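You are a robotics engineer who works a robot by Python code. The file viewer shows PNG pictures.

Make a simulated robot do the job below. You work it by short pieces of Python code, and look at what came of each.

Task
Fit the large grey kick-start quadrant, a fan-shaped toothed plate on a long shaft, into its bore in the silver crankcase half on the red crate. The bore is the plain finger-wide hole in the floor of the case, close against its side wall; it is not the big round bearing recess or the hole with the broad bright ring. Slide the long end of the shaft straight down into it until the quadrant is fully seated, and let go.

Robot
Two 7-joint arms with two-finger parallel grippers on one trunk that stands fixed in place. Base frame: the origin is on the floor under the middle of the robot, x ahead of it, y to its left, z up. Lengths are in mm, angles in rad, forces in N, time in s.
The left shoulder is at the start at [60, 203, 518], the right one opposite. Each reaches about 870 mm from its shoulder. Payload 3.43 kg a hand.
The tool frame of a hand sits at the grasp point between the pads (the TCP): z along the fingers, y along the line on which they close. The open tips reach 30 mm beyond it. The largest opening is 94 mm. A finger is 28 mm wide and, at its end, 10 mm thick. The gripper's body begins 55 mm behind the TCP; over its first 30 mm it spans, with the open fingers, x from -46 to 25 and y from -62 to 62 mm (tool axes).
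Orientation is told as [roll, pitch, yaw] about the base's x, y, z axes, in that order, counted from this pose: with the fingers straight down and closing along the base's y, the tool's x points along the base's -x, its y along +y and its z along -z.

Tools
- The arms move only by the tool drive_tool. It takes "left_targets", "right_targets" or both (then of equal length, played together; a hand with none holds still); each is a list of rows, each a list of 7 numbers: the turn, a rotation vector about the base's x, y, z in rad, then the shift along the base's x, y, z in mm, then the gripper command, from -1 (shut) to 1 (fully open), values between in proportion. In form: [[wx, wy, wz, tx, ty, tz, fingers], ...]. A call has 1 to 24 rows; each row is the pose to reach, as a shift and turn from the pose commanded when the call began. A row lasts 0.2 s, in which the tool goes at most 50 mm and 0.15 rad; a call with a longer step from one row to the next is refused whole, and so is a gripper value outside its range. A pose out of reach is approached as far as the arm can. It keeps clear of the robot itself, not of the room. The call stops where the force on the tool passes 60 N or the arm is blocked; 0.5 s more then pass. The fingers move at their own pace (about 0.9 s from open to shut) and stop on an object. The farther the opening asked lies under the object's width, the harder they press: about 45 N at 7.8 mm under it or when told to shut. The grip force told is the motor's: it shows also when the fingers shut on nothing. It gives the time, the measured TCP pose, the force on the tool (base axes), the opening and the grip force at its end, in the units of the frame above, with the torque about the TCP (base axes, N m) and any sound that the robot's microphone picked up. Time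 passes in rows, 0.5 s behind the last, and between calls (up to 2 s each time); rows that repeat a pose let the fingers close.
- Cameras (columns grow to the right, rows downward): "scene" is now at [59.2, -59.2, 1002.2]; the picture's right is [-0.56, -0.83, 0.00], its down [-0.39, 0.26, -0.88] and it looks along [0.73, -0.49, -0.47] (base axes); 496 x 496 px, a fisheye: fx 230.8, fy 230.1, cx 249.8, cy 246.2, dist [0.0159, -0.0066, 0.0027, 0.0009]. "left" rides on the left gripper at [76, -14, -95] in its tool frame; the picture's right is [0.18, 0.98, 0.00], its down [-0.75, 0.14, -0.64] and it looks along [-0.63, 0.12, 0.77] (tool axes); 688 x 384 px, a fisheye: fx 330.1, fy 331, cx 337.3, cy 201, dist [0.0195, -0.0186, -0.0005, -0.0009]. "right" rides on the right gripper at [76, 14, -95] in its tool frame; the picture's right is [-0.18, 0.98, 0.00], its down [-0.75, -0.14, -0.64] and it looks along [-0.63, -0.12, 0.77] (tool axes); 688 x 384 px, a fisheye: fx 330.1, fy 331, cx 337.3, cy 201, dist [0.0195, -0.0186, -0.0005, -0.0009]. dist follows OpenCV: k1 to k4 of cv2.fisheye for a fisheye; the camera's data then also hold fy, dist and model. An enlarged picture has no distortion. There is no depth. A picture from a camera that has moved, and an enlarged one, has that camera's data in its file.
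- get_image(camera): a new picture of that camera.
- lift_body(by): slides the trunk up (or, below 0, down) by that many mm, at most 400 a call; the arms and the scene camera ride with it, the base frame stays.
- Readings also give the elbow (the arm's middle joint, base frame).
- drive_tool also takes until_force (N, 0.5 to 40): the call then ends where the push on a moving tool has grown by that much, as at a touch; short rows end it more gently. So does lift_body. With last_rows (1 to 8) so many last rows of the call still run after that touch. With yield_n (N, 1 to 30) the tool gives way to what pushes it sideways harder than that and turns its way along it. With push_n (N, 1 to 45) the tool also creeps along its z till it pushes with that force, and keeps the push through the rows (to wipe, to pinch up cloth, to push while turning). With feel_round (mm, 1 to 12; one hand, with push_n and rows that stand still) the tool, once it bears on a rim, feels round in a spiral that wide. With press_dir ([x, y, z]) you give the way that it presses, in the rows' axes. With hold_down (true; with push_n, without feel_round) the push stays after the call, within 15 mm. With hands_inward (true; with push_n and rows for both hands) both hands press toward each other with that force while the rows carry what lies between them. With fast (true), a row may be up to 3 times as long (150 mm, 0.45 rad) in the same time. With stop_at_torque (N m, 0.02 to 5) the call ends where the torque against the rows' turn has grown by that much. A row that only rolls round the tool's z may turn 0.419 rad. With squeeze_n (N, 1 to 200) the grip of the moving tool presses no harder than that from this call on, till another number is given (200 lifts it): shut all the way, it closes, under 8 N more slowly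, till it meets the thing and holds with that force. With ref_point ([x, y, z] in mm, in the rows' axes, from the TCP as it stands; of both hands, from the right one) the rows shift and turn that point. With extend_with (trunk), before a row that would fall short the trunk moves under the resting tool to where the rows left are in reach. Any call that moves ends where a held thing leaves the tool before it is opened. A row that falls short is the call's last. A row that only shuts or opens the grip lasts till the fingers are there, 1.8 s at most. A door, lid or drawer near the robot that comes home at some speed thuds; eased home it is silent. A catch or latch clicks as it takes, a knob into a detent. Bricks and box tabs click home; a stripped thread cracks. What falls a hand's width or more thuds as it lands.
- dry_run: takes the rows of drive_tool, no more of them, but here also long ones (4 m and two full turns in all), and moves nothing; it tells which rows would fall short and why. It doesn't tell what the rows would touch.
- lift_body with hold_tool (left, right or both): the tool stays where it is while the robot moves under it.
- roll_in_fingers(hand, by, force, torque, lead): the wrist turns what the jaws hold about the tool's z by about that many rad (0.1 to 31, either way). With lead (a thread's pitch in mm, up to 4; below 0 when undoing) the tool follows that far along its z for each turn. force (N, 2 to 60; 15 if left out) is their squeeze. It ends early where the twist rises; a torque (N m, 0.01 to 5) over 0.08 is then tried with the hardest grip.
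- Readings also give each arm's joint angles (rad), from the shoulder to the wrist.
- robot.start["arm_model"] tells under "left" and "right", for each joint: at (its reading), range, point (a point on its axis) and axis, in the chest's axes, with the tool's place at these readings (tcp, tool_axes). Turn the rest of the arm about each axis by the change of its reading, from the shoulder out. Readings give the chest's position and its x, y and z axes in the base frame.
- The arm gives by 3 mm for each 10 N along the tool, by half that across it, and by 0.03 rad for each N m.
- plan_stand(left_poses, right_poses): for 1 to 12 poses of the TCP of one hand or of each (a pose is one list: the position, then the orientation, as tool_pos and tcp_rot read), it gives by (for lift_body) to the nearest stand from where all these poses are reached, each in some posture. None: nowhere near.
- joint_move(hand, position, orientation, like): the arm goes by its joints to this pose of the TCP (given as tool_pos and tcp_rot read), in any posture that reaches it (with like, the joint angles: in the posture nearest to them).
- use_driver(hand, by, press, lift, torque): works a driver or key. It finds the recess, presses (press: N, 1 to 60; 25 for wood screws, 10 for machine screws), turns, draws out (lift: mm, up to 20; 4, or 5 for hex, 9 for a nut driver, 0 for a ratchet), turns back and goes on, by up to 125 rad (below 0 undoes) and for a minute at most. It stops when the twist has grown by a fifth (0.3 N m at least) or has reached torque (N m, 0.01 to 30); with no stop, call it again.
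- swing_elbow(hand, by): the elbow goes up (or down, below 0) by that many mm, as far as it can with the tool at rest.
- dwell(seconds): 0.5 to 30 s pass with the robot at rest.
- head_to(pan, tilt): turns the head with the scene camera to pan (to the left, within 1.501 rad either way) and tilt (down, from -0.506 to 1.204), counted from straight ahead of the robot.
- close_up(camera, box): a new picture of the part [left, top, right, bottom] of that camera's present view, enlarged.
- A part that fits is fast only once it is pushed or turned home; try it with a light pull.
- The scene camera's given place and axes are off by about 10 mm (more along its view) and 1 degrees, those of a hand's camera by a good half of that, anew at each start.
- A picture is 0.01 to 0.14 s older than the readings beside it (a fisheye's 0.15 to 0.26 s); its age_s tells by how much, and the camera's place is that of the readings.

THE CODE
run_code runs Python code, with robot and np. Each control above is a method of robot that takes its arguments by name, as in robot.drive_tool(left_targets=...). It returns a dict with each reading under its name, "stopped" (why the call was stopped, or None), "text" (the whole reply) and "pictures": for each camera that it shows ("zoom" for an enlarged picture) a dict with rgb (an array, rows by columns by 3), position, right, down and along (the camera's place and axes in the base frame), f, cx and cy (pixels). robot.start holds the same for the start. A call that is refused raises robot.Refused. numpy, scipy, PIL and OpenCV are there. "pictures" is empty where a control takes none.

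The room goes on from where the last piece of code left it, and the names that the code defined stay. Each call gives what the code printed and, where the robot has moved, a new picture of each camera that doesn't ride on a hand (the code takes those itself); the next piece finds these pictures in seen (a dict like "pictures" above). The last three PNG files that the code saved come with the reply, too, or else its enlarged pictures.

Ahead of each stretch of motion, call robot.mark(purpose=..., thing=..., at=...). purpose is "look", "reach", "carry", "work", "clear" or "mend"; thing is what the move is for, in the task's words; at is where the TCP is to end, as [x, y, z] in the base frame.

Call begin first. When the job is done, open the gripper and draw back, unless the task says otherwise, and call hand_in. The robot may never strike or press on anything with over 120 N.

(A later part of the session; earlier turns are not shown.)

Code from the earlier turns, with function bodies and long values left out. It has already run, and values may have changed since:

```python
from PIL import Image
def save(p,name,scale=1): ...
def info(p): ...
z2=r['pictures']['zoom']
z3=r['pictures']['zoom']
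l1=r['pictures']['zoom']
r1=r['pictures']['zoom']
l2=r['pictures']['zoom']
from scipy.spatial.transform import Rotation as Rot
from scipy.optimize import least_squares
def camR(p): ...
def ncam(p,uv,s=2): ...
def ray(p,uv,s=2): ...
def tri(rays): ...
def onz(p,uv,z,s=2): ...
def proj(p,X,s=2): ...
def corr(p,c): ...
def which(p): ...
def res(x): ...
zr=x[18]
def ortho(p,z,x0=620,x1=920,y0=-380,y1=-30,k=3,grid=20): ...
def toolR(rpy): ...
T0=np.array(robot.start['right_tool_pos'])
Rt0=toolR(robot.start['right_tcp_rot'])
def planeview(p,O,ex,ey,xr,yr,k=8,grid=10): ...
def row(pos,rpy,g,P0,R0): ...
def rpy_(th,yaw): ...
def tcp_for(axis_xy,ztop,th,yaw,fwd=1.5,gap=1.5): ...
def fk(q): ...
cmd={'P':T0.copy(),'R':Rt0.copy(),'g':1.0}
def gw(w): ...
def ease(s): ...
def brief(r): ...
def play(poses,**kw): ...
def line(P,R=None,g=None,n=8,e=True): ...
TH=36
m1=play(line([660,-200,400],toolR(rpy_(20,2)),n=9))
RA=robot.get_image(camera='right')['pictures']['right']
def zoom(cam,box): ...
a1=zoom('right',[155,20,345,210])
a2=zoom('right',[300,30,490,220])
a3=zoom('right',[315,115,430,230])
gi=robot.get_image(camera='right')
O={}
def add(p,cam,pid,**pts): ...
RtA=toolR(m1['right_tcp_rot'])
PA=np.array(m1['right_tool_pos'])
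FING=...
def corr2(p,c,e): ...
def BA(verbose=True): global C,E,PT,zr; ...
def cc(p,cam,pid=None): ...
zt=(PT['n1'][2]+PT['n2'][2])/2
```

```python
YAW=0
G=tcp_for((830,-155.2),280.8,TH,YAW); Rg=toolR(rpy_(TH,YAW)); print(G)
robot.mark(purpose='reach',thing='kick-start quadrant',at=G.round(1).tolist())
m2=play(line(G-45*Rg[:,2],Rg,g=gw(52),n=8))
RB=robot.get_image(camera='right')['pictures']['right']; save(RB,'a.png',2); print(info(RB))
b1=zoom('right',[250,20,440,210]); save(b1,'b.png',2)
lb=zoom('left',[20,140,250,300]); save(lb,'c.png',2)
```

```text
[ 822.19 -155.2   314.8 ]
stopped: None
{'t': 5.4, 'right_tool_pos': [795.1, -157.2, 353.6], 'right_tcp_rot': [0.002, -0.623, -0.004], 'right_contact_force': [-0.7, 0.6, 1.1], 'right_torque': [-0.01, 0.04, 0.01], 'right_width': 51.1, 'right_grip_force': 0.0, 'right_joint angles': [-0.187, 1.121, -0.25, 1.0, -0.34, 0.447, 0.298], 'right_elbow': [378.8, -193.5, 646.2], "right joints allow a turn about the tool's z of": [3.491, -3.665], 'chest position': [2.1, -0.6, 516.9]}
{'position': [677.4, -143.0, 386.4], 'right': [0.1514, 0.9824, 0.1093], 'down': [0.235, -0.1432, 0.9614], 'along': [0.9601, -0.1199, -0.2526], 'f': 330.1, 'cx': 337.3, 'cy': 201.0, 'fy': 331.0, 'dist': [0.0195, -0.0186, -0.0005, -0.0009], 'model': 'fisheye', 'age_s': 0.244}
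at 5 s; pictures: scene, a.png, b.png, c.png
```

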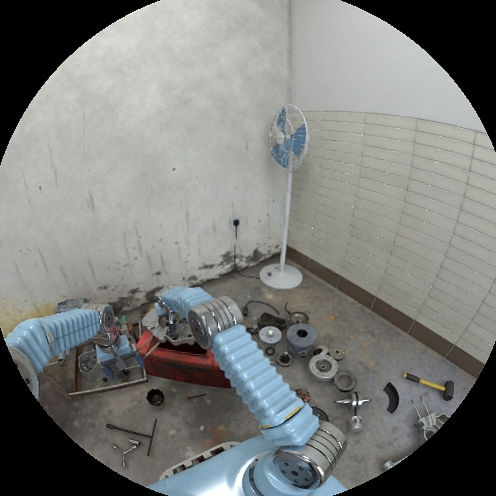

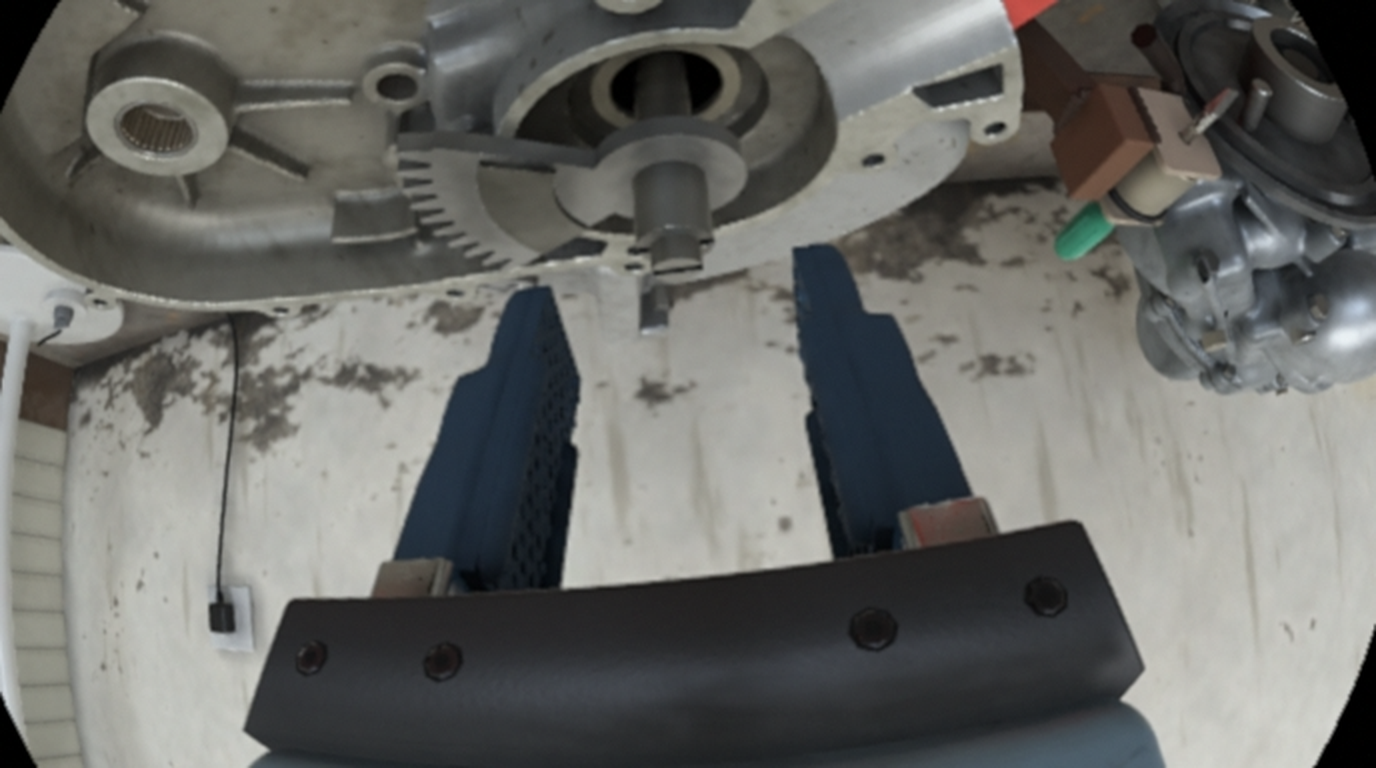

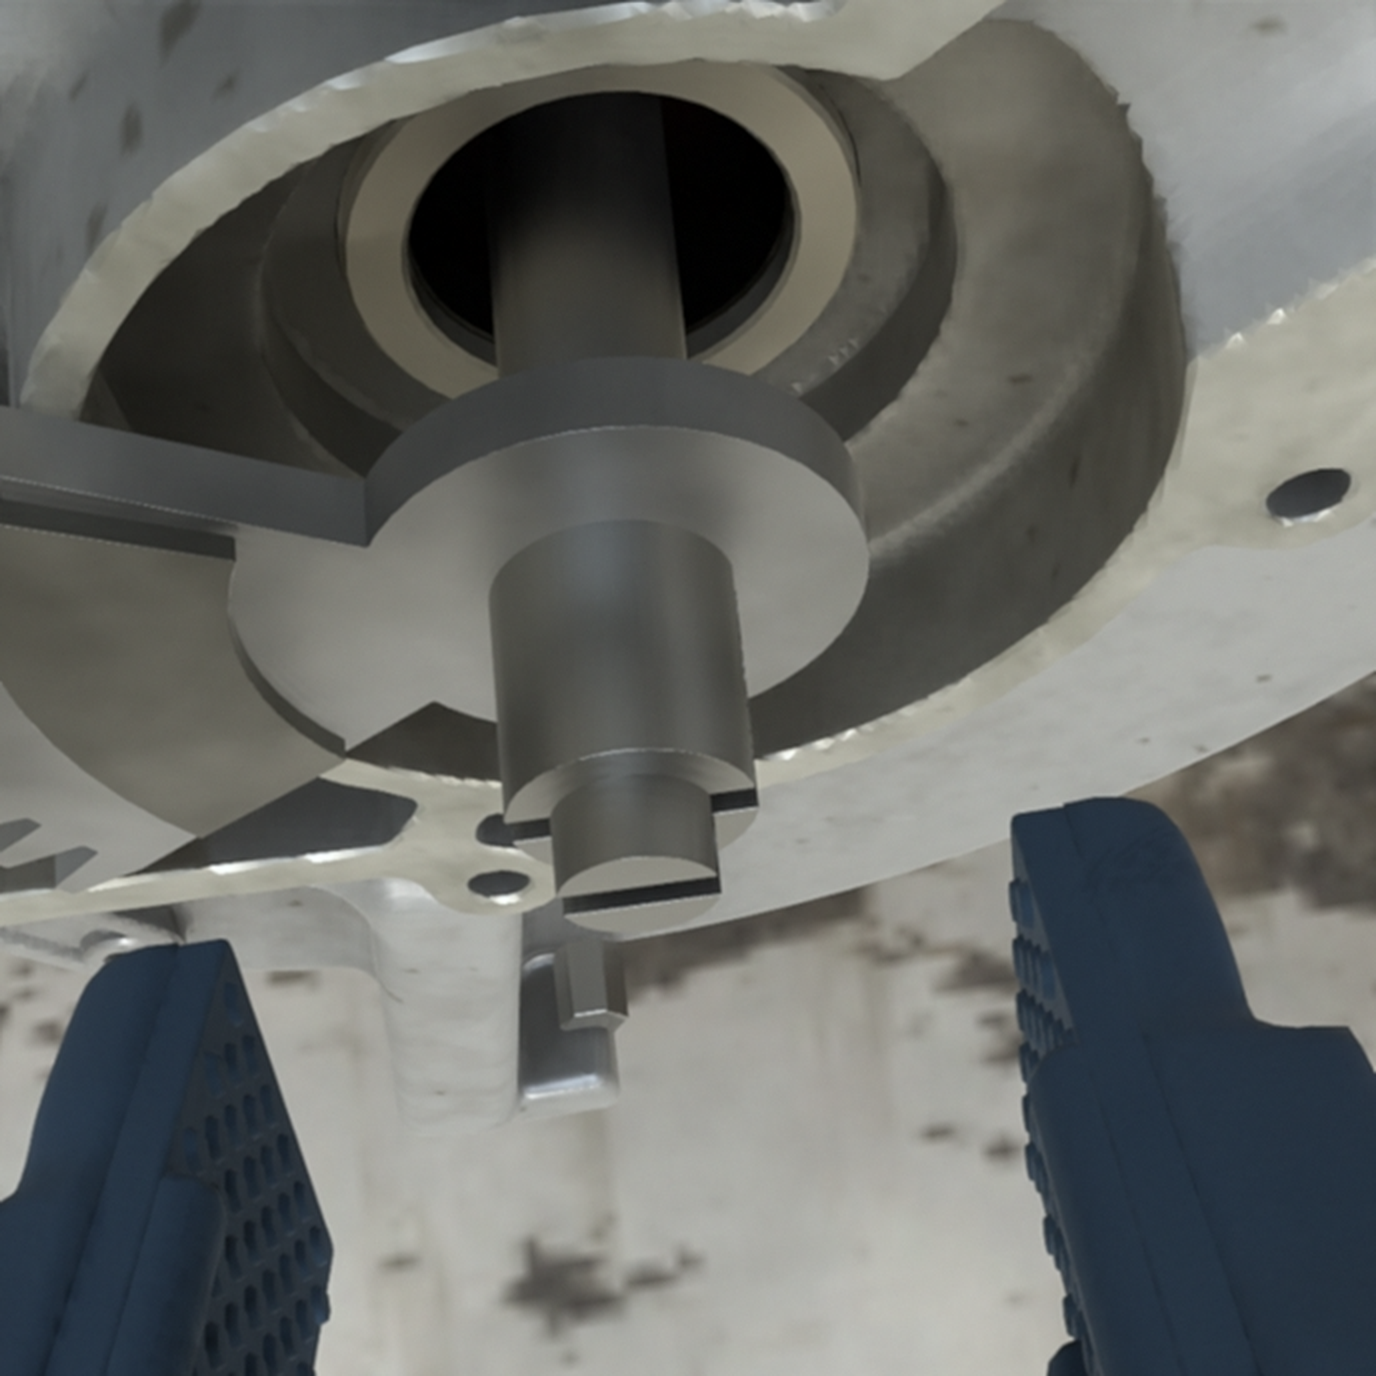

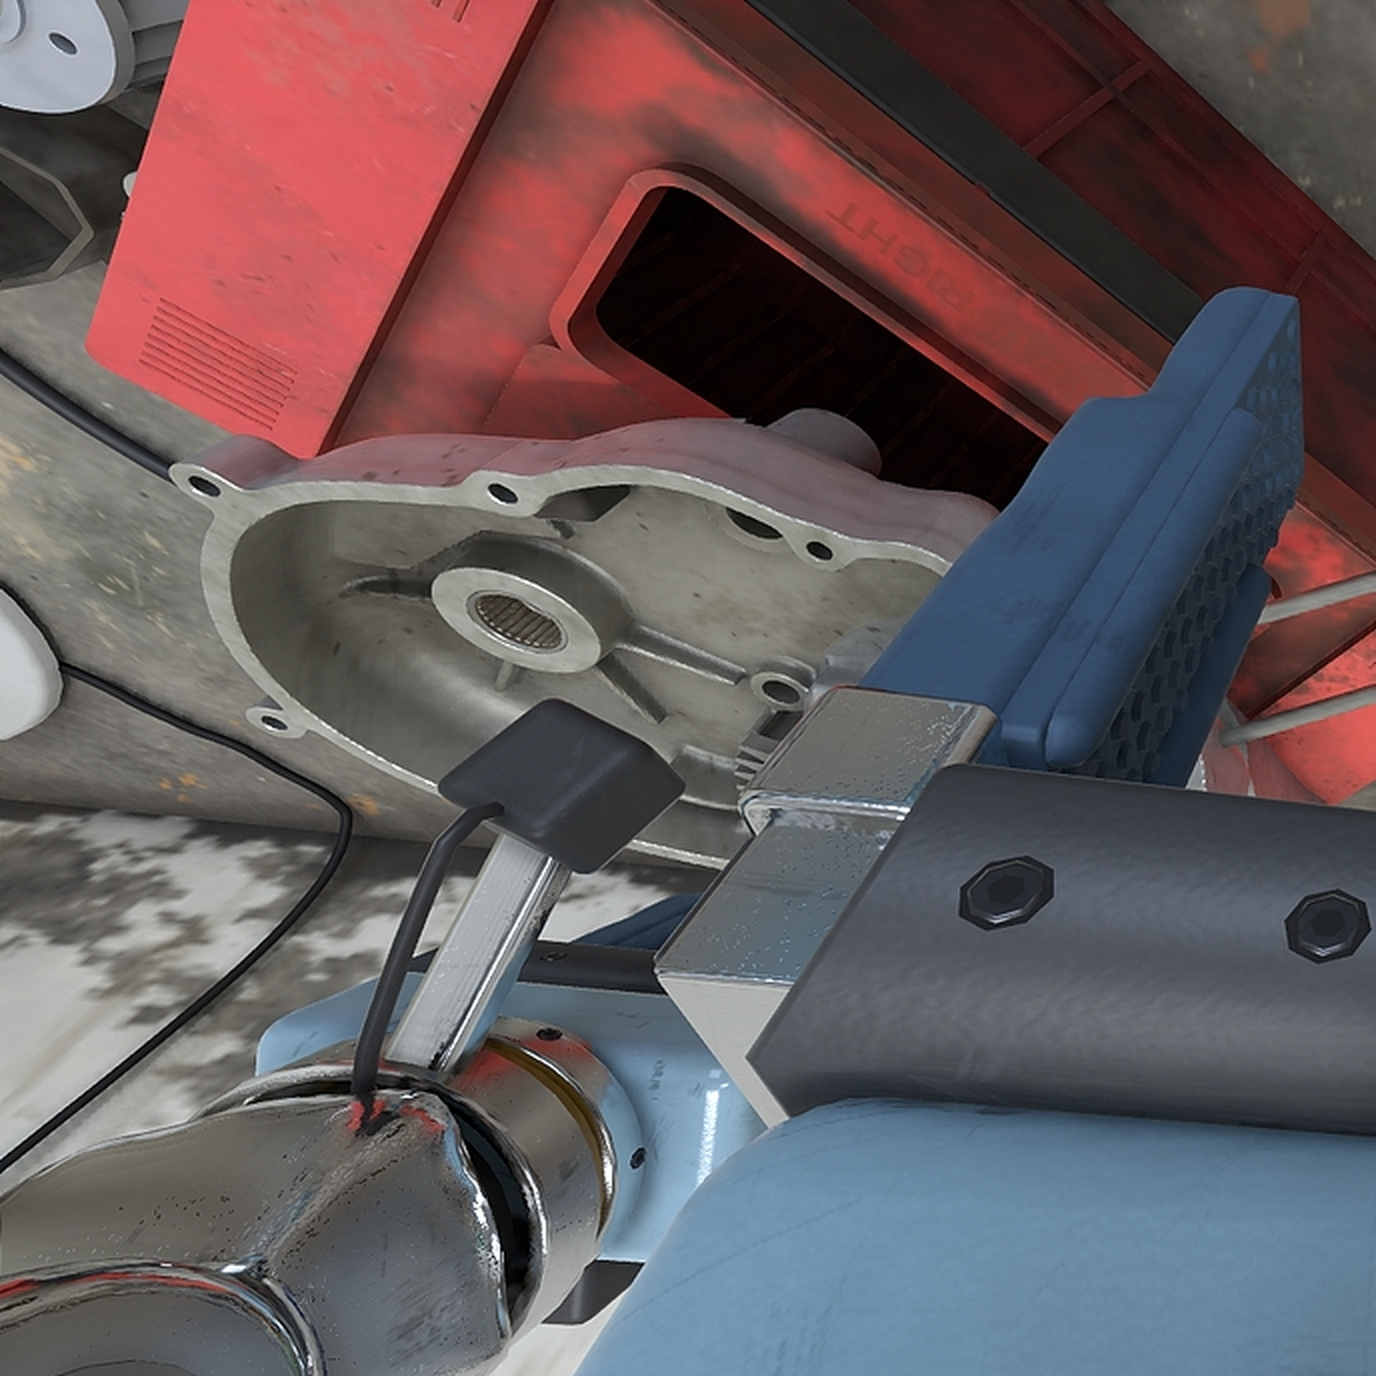

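```python
b2=zoom('right',[40,10,240,180]); save(b2,'a.png',2)
b3=zoom('right',[400,10,530,140]); save(b3,'b.png',2)
print(info(b1),info(b2),info(b3))
```

```text
{'position': [677.4, -143.0, 386.4], 'right': [0.1514, 0.9824, 0.1093], 'down': [0.235, -0.1432, 0.9614], 'along': [0.9601, -0.1199, -0.2526], 'f': 1045.5, 'cx': 314.2, 'cy': 657.8, 'age_s': 0.244} {'position': [677.4, -143.0, 386.4], 'right': [0.1514, 0.9824, 0.1093], 'down': [0.235, -0.1432, 0.9614], 'along': [0.9601, -0.1199, -0.2526], 'f': 549.6, 'cx': 854.6, 'cy': 635.5, 'age_s': 0.244} {'position': [677.4, -143.0, 386.4], 'right': [0.1514, 0.9824, 0.1093], 'down': [0.235, -0.1432, 0.9614], 'along': [0.9601, -0.1199, -0.2526], 'f': 1221.2, 'cx': -237.5, 'cy': 916.5, 'age_s': 0.244}
at 5 s; pictures: a.png, b.png
```

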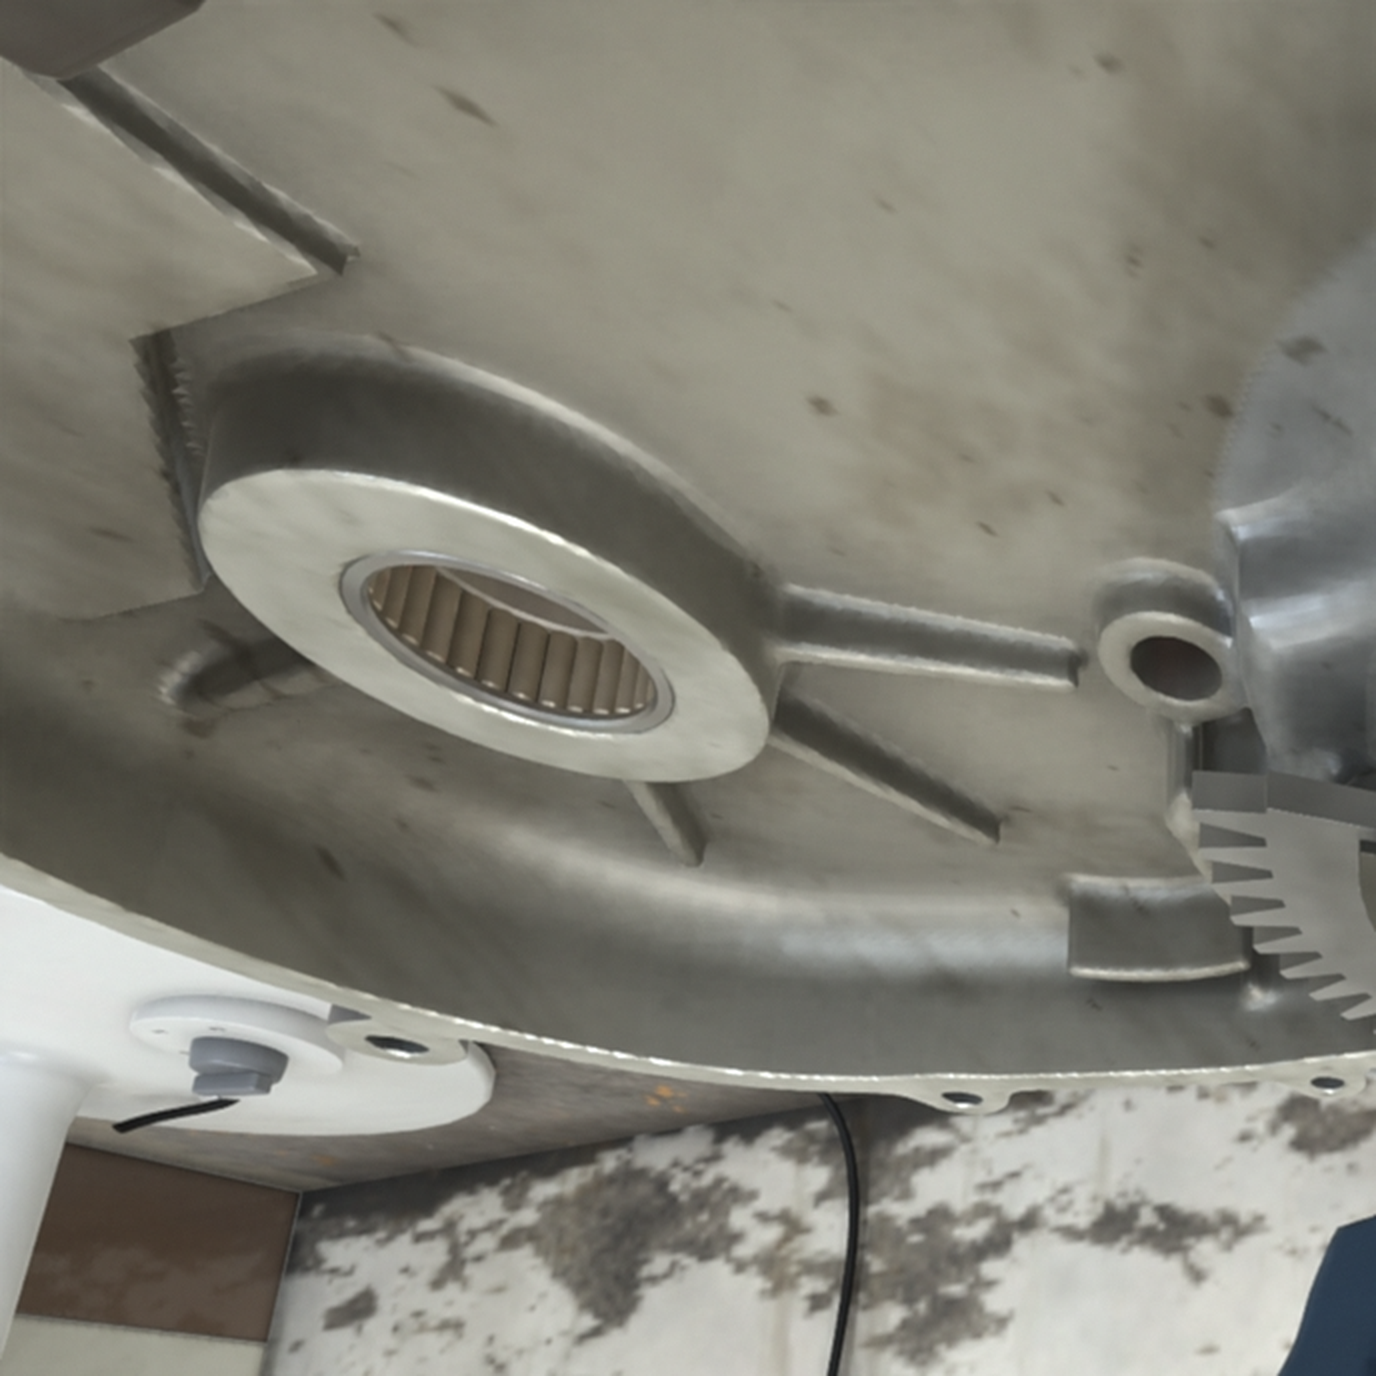

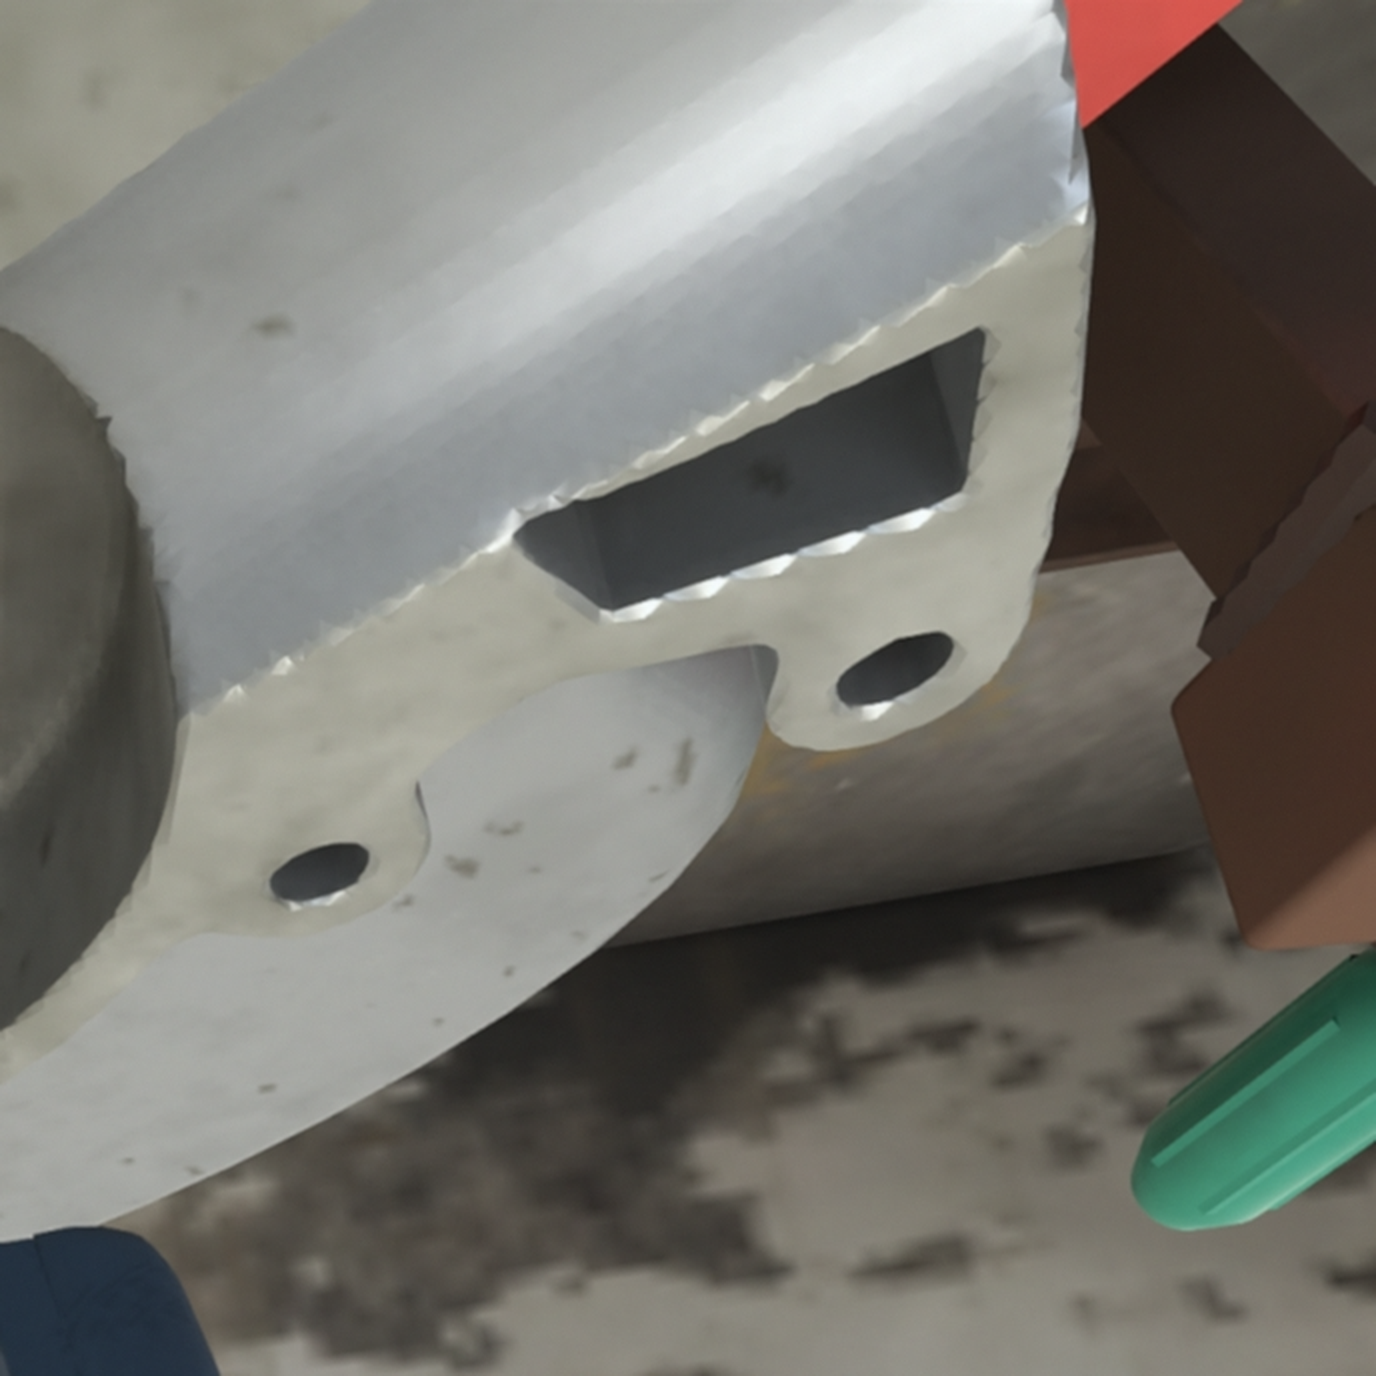

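```python
add(b1,'r','rB',tip=(641,896),n1=(366,547),n2=(435,702),H7=(499,884),H9=(1309,494))
add(b2,'r','rB',small=(1177,668),H4=(397,1045),H5=(963,1099),H8=(1328,1084),spot=(820,405),ledge=(340,272))
add(b3,'r','rB',H9=(320,873),H10=(895,670))
add(z2,'s','s0',H9=(244,465),H10=(160,523))
add(a1,'r','rA',spot=(1051,807),ledge=(808,741))
add(r1,'r','r0',spot=(783,758))
RtB=toolR(m2['right_tcp_rot']); PB=np.array(m2['right_tool_pos'])
FING+=[(b1,PB+RtB@[14,-26.3,30],(226,939)),(b1,PB+RtB@[-14,-26.3,30],(334,1250)),(b1,PB+RtB@[14,26.3,30],(1013,815))]
BA()
zt=(PT['n1'][2]+PT['n2'][2])/2
Image.fromarray(ortho(cc(b1,'r','rB'),zt,790,870,-200,-120,k=10,grid=10)).save('a.png')
print('cmd',cmd['P'],'meas',PB)
```

```text
cost 34.49662497124967 105 zr 275.05087590260877
s [0.0064, 0.0184, 0.0091, -2.5056, -5.0749, -4.5955]
l [-0.0008, -0.003, 0.005, 4.1533, 1.8515, -5.7771]
r [-0.0089, 0.0094, -0.0044, -2.501, -4.4324, -0.0709]
l0 [0.0, -0.0, -0.0001, -0.0128, 0.0187, 0.0268]
r0 [0.0006, -0.0019, 0.0005, 0.172, 0.2471, 0.2033]
rA [-0.002, 0.001, -0.0012, -0.2321, -0.7391, -0.0507]
rB [0.0011, 0.0004, 0.0008, 0.0603, 0.2313, -0.1862]
s0 [-0.0, -0.0, -0.0001, 0.0039, 0.0028, 0.0091]
H1 [ 707.1  -337.74  274.92] [0.82 0.54 0.78] [[1.0, 0.0], [-0.0, -0.0], [1.0, 0.0], [-0.0, 1.0]]
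H2 [ 694.35 -253.96  274.98] [0.81 0.44 0.78] [[0.0, -1.0], [-0.0, -1.0], [-0.0, -0.0], [0.0, -0.0], [-0.0, -0.0]]
H3 [ 700.79 -169.75  275.1 ] [0.88 0.41 0.79] [[1.0, 0.0], [-0.0, 0.0], [0.0, -0.0], [-0.0, 0.0]]
H4 [ 815.56 -379.05  275.07] [1.11 0.91 0.8 ] [[-0.0, -1.0], [-0.0, -0.0], [0.0, -0.0]]
H5 [ 865.07 -316.65  275.09] [1.26 0.73 0.79] [[1.0, -0.0], [-1.0, 0.0], [0.0, -0.0], [-0.0, 1.0], [0.0, -1.0]]
ring [ 771.12 -297.83  255.41] [0.99 0.55 0.86] [[-1.0, 3.0], [0.0, 1.0], [-0.0, 1.0], [-1.0, -1.0]]
small [ 801.4  -227.99  247.38] [1.09 0.49 0.88] [[0.0, 1.0], [-1.0, 0.0], [0.0, -0.0], [-1.0, 0.0], [-0.0, -0.0], [1.0, 0.0], [-1.0, 0.0]]
H6 [733.01 -97.8  275.05] [1.06 0.52 0.79] [[1.0, 0.0], [-1.0, -1.0], [-0.0, -0.0]]
post [ 763.86 -153.86  275.45] [1.52 0.45 1.26] [[1.0, 0.0], [-1.0, 0.0], [-0.0, 0.0]]
H7 [ 891.15 -178.5   275.11] [1.53 0.52 0.79] [[1.0, -0.0], [-0.0, -1.0], [-0.0, -0.0], [0.0, -0.0]]
H8 [ 885.28 -246.87  275.12] [1.41 0.61 0.79] [[0.0, -0.0], [0.0, -1.0], [-0.0, -0.0], [1.0, -1.0]]
bore [ 716.99 -208.5   245.54] [2.11 0.48 2.58] [[0.0, 1.0], [-0.0, -1.0], [-0.0, -0.0], [0.0, -0.0]]
stud [699.14  10.78 243.59] [3.47 0.84 4.01] [[0.0, 0.0], [-0.0, 0.0]]
tip [ 826.34 -157.27  310.19] [1.41 0.44 0.78] [[0.0, -1.0], [1.0, 0.0], [-0.0, -1.0]]
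n1 [ 814.93 -174.18  283.09] [1.3  0.44 0.86] [[-1.0, -0.0], [0.0, 0.0], [-0.0, -0.0]]
n2 [ 837.99 -174.14  283.43] [1.44 0.46 0.89] [[0.0, 1.0], [-1.0, -1.0], [0.0, 1.0]]
H9 [843.06 -96.65 275.02] [1.4  0.57 0.79] [[0.0, -0.0], [0.0, 0.0], [1.0, 0.0]]
spot [ 762.68 -247.81  240.5 ] [0.97 0.49 0.85] [[0.0, -0.0], [-0.0, 1.0], [0.0, -0.0]]
ledge [ 740.02 -278.02  243.45] [0.95 0.54 0.86] [[-0.0, 0.0], [0.0, -0.0]]
H10 [831.15 -60.34 275.05] [1.36 0.7  0.78] [[-0.0, 0.0], [0.0, 1.0]]
[[3.0, -7.0], [9.0, 4.0], [-12.0, -13.0], [-8.0, 0.0], [1.0, 5.0], [3.0, 14.0], [5.0, 1.0]]
cmd [ 795.74 -155.2   351.21] meas [ 795.1 -157.2  353.6]
at 5 s; pictures: a.png
```

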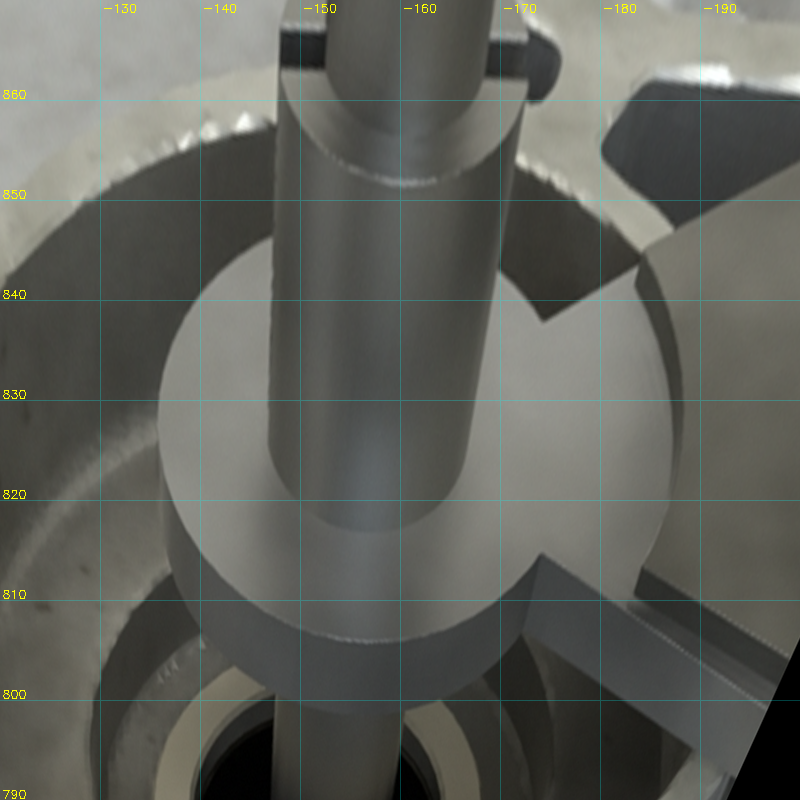

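```python
G=tcp_for((827.5,-156.8),282.7,TH,YAW); print(G)
robot.mark(purpose='reach',thing='kick-start quadrant',at=G.round(1).tolist())
m3=play(line(G+[0.5,1.2,-1.0],Rg,g=gw(34),n=5))
c1=zoom('right',[250,60,440,250]); save(c1,'a.png',2); print(info(c1))
for k in ('tip','n1','n2','H9','H7'): print(k,proj(cc(c1,'r'),PT[k]))
```

```text
[ 819.69 -156.8   316.7 ]
stopped: None
{'t': 7.4, 'right_tool_pos': [817.2, -156.6, 318.3], 'right_tcp_rot': [-0.001, -0.628, -0.004], 'right_contact_force': [-0.5, -0.1, -0.7], 'right_torque': [0.02, 0.0, 0.01], 'right_width': 33.0, 'right_grip_force': 0.0, 'right_joint angles': [-0.133, 1.274, -0.218, 0.78, -0.328, 0.501, 0.26], 'right_elbow': [396.1, -192.5, 590.4], "right joints allow a turn about the tool's z of": [3.316, -3.491], 'chest position': [2.2, -0.6, 516.9]}
{'position': [700.8, -142.1, 349.5], 'right': [0.1512, 0.9828, 0.1064], 'down': [0.2349, -0.1402, 0.9618], 'along': [0.9602, -0.1204, -0.2521], 'f': 1092.9, 'cx': 314.3, 'cy': 515.7, 'age_s': 0.233}
tip [648.17 983.57]
n1 [293.39 537.3 ]
n2 [390.25 689.32]
H9 [1495.31  431.85]
H7 [477.42 828.06]
at 7 s; pictures: scene, a.png
```

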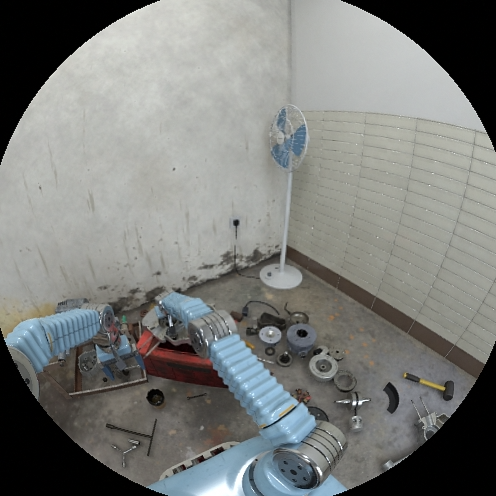

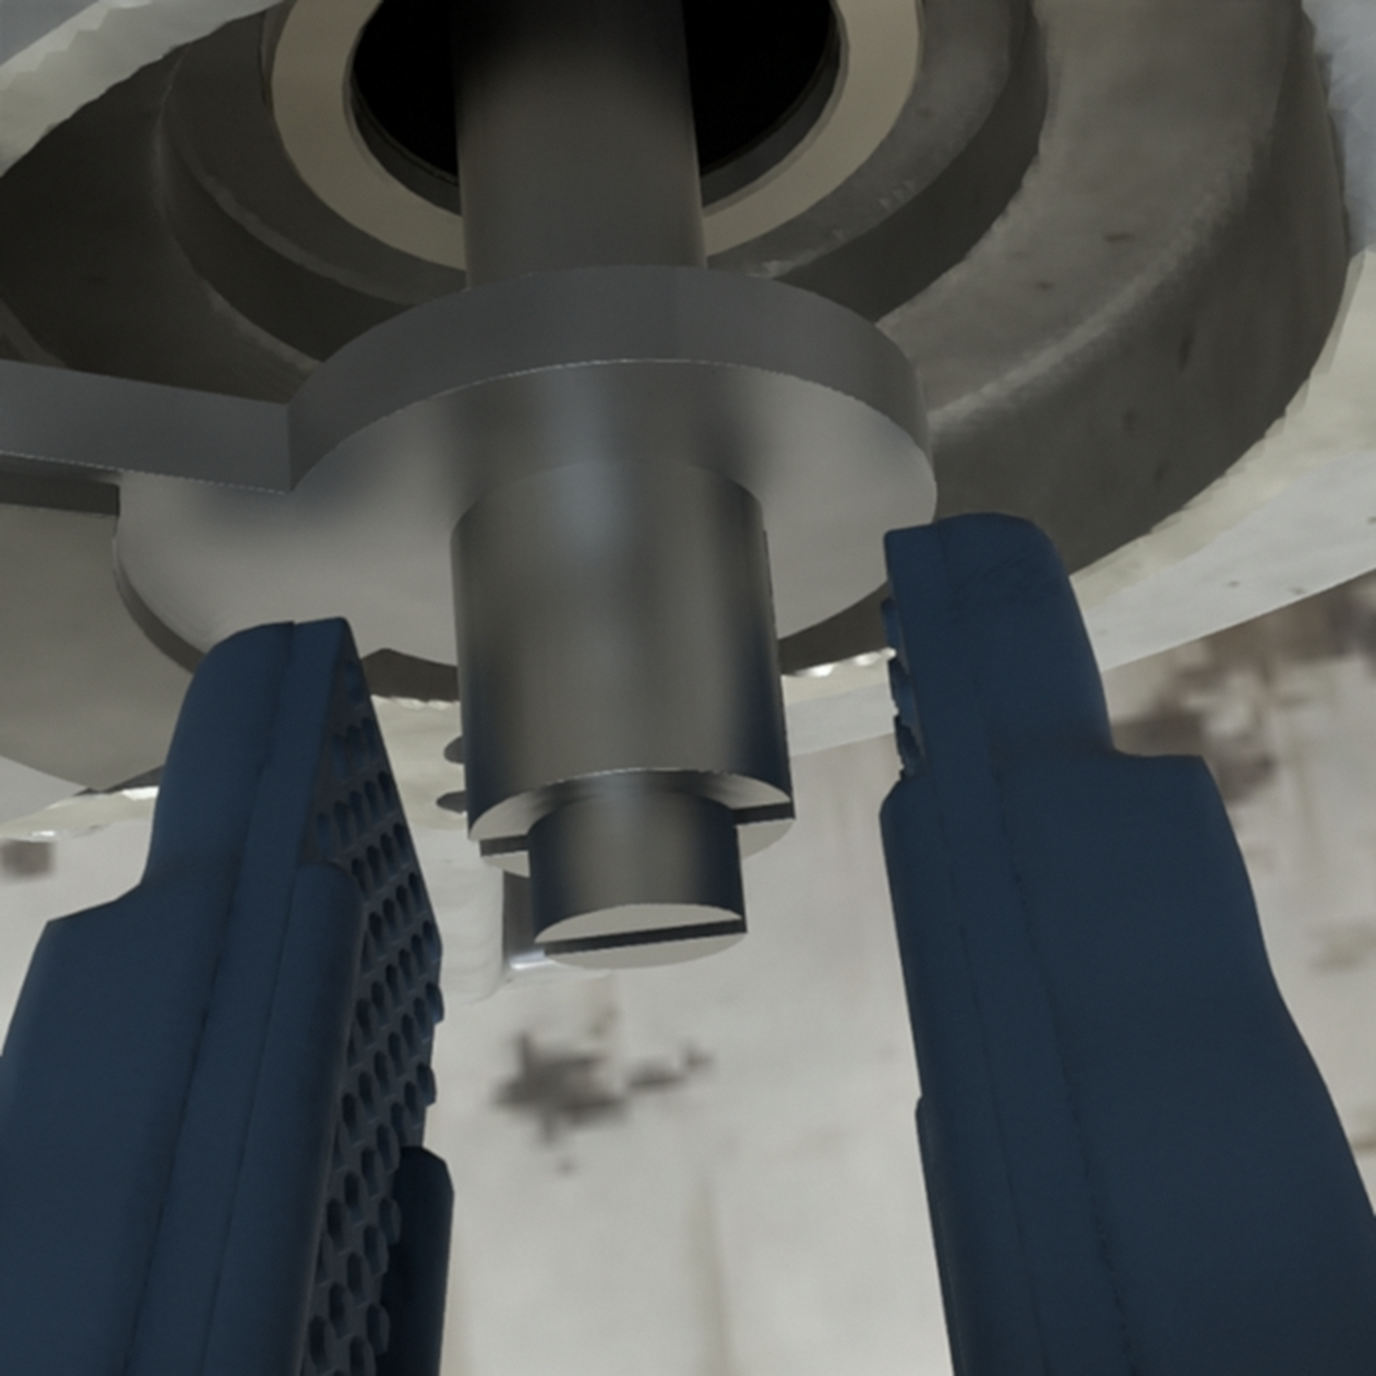

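```python
c2=zoom('right',[250,60,440,250]); save(c2,'a.png',2); print(info(c2))
for k in ('tip','n1','n2','H9','H7'): print(k,proj(cc(c2,'r'),PT[k]))
RC=robot.get_image(camera='right')['pictures']['right']; save(RC,'b.png',2); print(info(RC))
for k in PT: print(k,proj(cc(RC,'r'),PT[k]))
```

```text
{'position': [700.8, -142.1, 349.5], 'right': [0.1512, 0.9828, 0.1064], 'down': [0.2349, -0.1402, 0.9618], 'along': [0.9602, -0.1204, -0.2521], 'f': 1092.9, 'cx': 314.3, 'cy': 515.7, 'age_s': 0.233}
tip [648.17 983.57]
n1 [293.39 537.3 ]
n2 [390.25 689.32]
H9 [1495.31  431.85]
H7 [477.42 828.06]
{'position': [700.8, -142.1, 349.5], 'right': [0.1512, 0.9828, 0.1064], 'down': [0.2349, -0.1402, 0.9618], 'along': [0.9602, -0.1204, -0.2521], 'f': 330.1, 'cx': 337.3, 'cy': 201.0, 'fy': 331.0, 'dist': [0.0195, -0.0186, -0.0005, -0.0009], 'model': 'fisheye', 'age_s': 0.233}
H1 [-161.93  233.5 ]
H2 [-114.66   36.2 ]
H3 [ 300.35 -332.43]
H4 [ 40.34 375.78]
H5 [233.6  383.84]
ring [ 64.76 202.19]
small [335.1  143.68]
H6 [1054.25 -183.19]
post [616.81  26.29]
H7 [629.48 341.02]
H8 [425.34 368.21]
bore [ 183.68 -171.1 ]
stud [1380.4  -189.96]
tip [680.86 387.87]
n1 [575.99 256.09]
n2 [603.77 299.91]
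H9 [919.66 232.62]
spot [178.77  56.91]
ledge [35.33 71.58]
H10 [1066.28  197.97]
at 7 s; pictures: a.png, b.png
```

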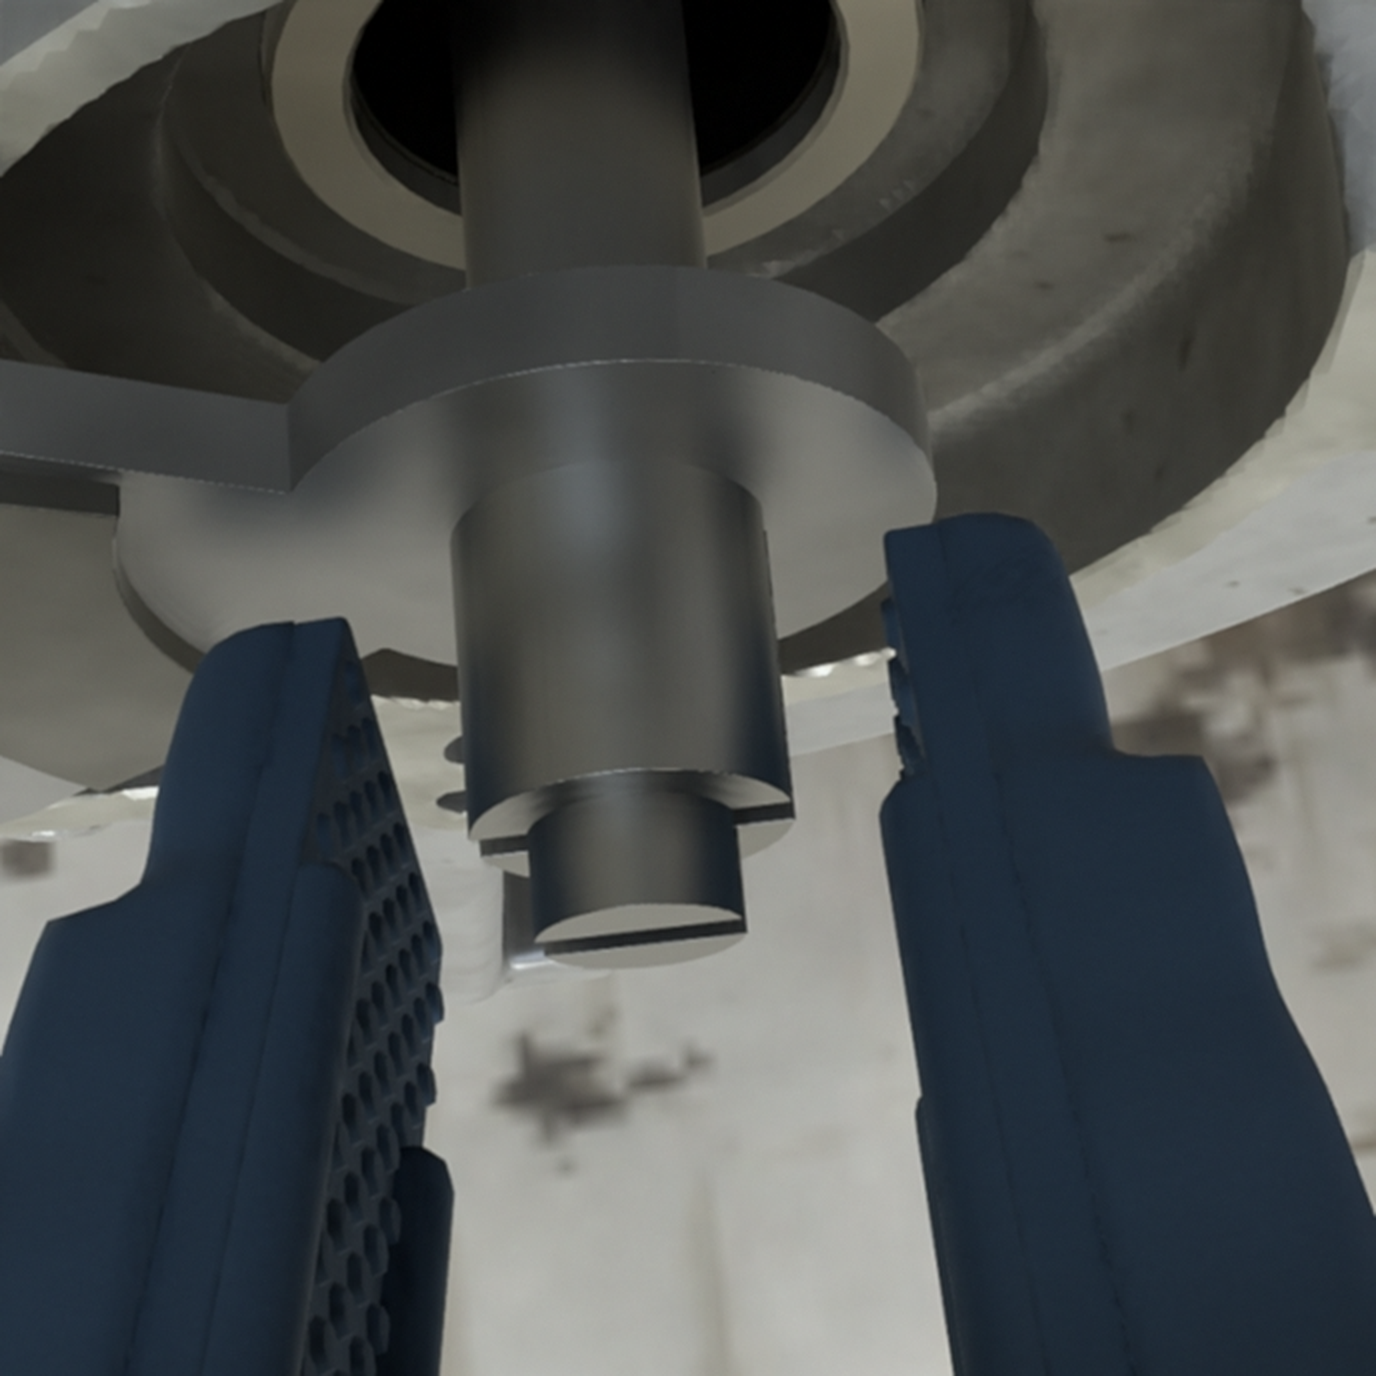

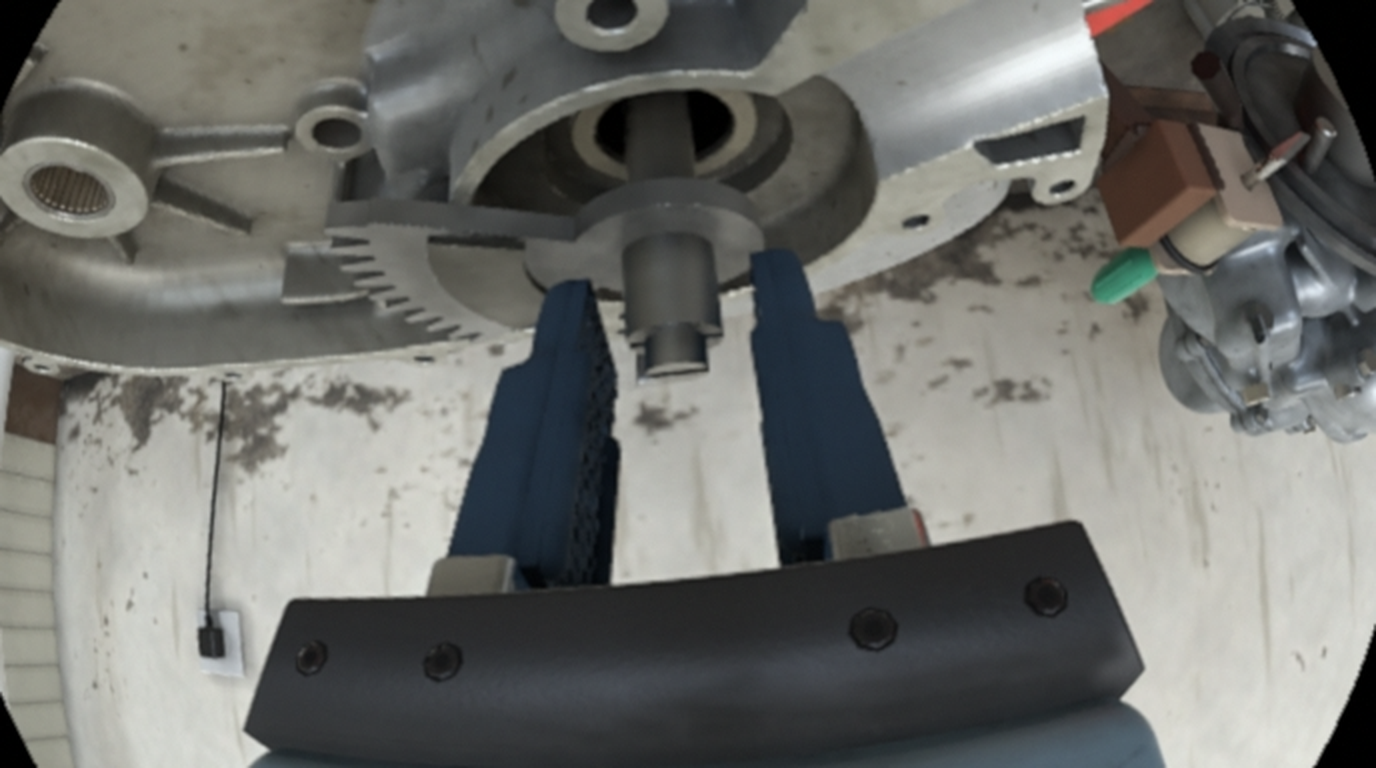

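```python
robot.mark(purpose='reach',thing='kick-start quadrant',at=cmd['P'].round(1).tolist())
m4=play([(cmd['P'],cmd['R'],-1.0)]*2)
d1=zoom('right',[250,60,440,250]); save(d1,'a.png',2); print(info(d1))
d2=zoom('right',[20,10,240,200]); save(d2,'b.png',2)
d3=zoom('right',[420,30,560,170]); save(d3,'c.png',2)
for k in ('tip','n1','n2','H9','H7'): print(k,proj(cc(d1,'r'),PT[k]))
```

```text
stopped: None
{'t': 8.1, 'right_tool_pos': [818.1, -155.2, 317.2], 'right_tcp_rot': [0.002, -0.627, -0.002], 'right_contact_force': [0.4, 0.8, 1.1], 'right_mean force': [0.2, 0.28, 0.46], 'right_torque': [0.05, 0.0, 0.04], 'right_width': 19.6, 'right_grip_force': 44.8, 'right_joint angles': [-0.131, 1.276, -0.216, 0.78, -0.326, 0.501, 0.26], 'right_elbow': [396.1, -192.5, 590.4], "right joints allow a turn about the tool's z of": [3.316, -3.491], 'chest position': [2.2, -0.6, 516.9]}
{'position': [700.7, -141.6, 350.8], 'right': [0.1511, 0.9824, 0.1093], 'down': [0.2327, -0.1429, 0.962], 'along': [0.9607, -0.12, -0.2503], 'f': 1092.9, 'cx': 314.3, 'cy': 515.7, 'age_s': 0.249}
tip [636.09 960.65]
n1 [280.88 516.32]
n2 [379.35 670.31]
H9 [1480.52  410.24]
H7 [468.95 812.62]
at 8 s; pictures: scene, a.png, b.png, c.png
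```

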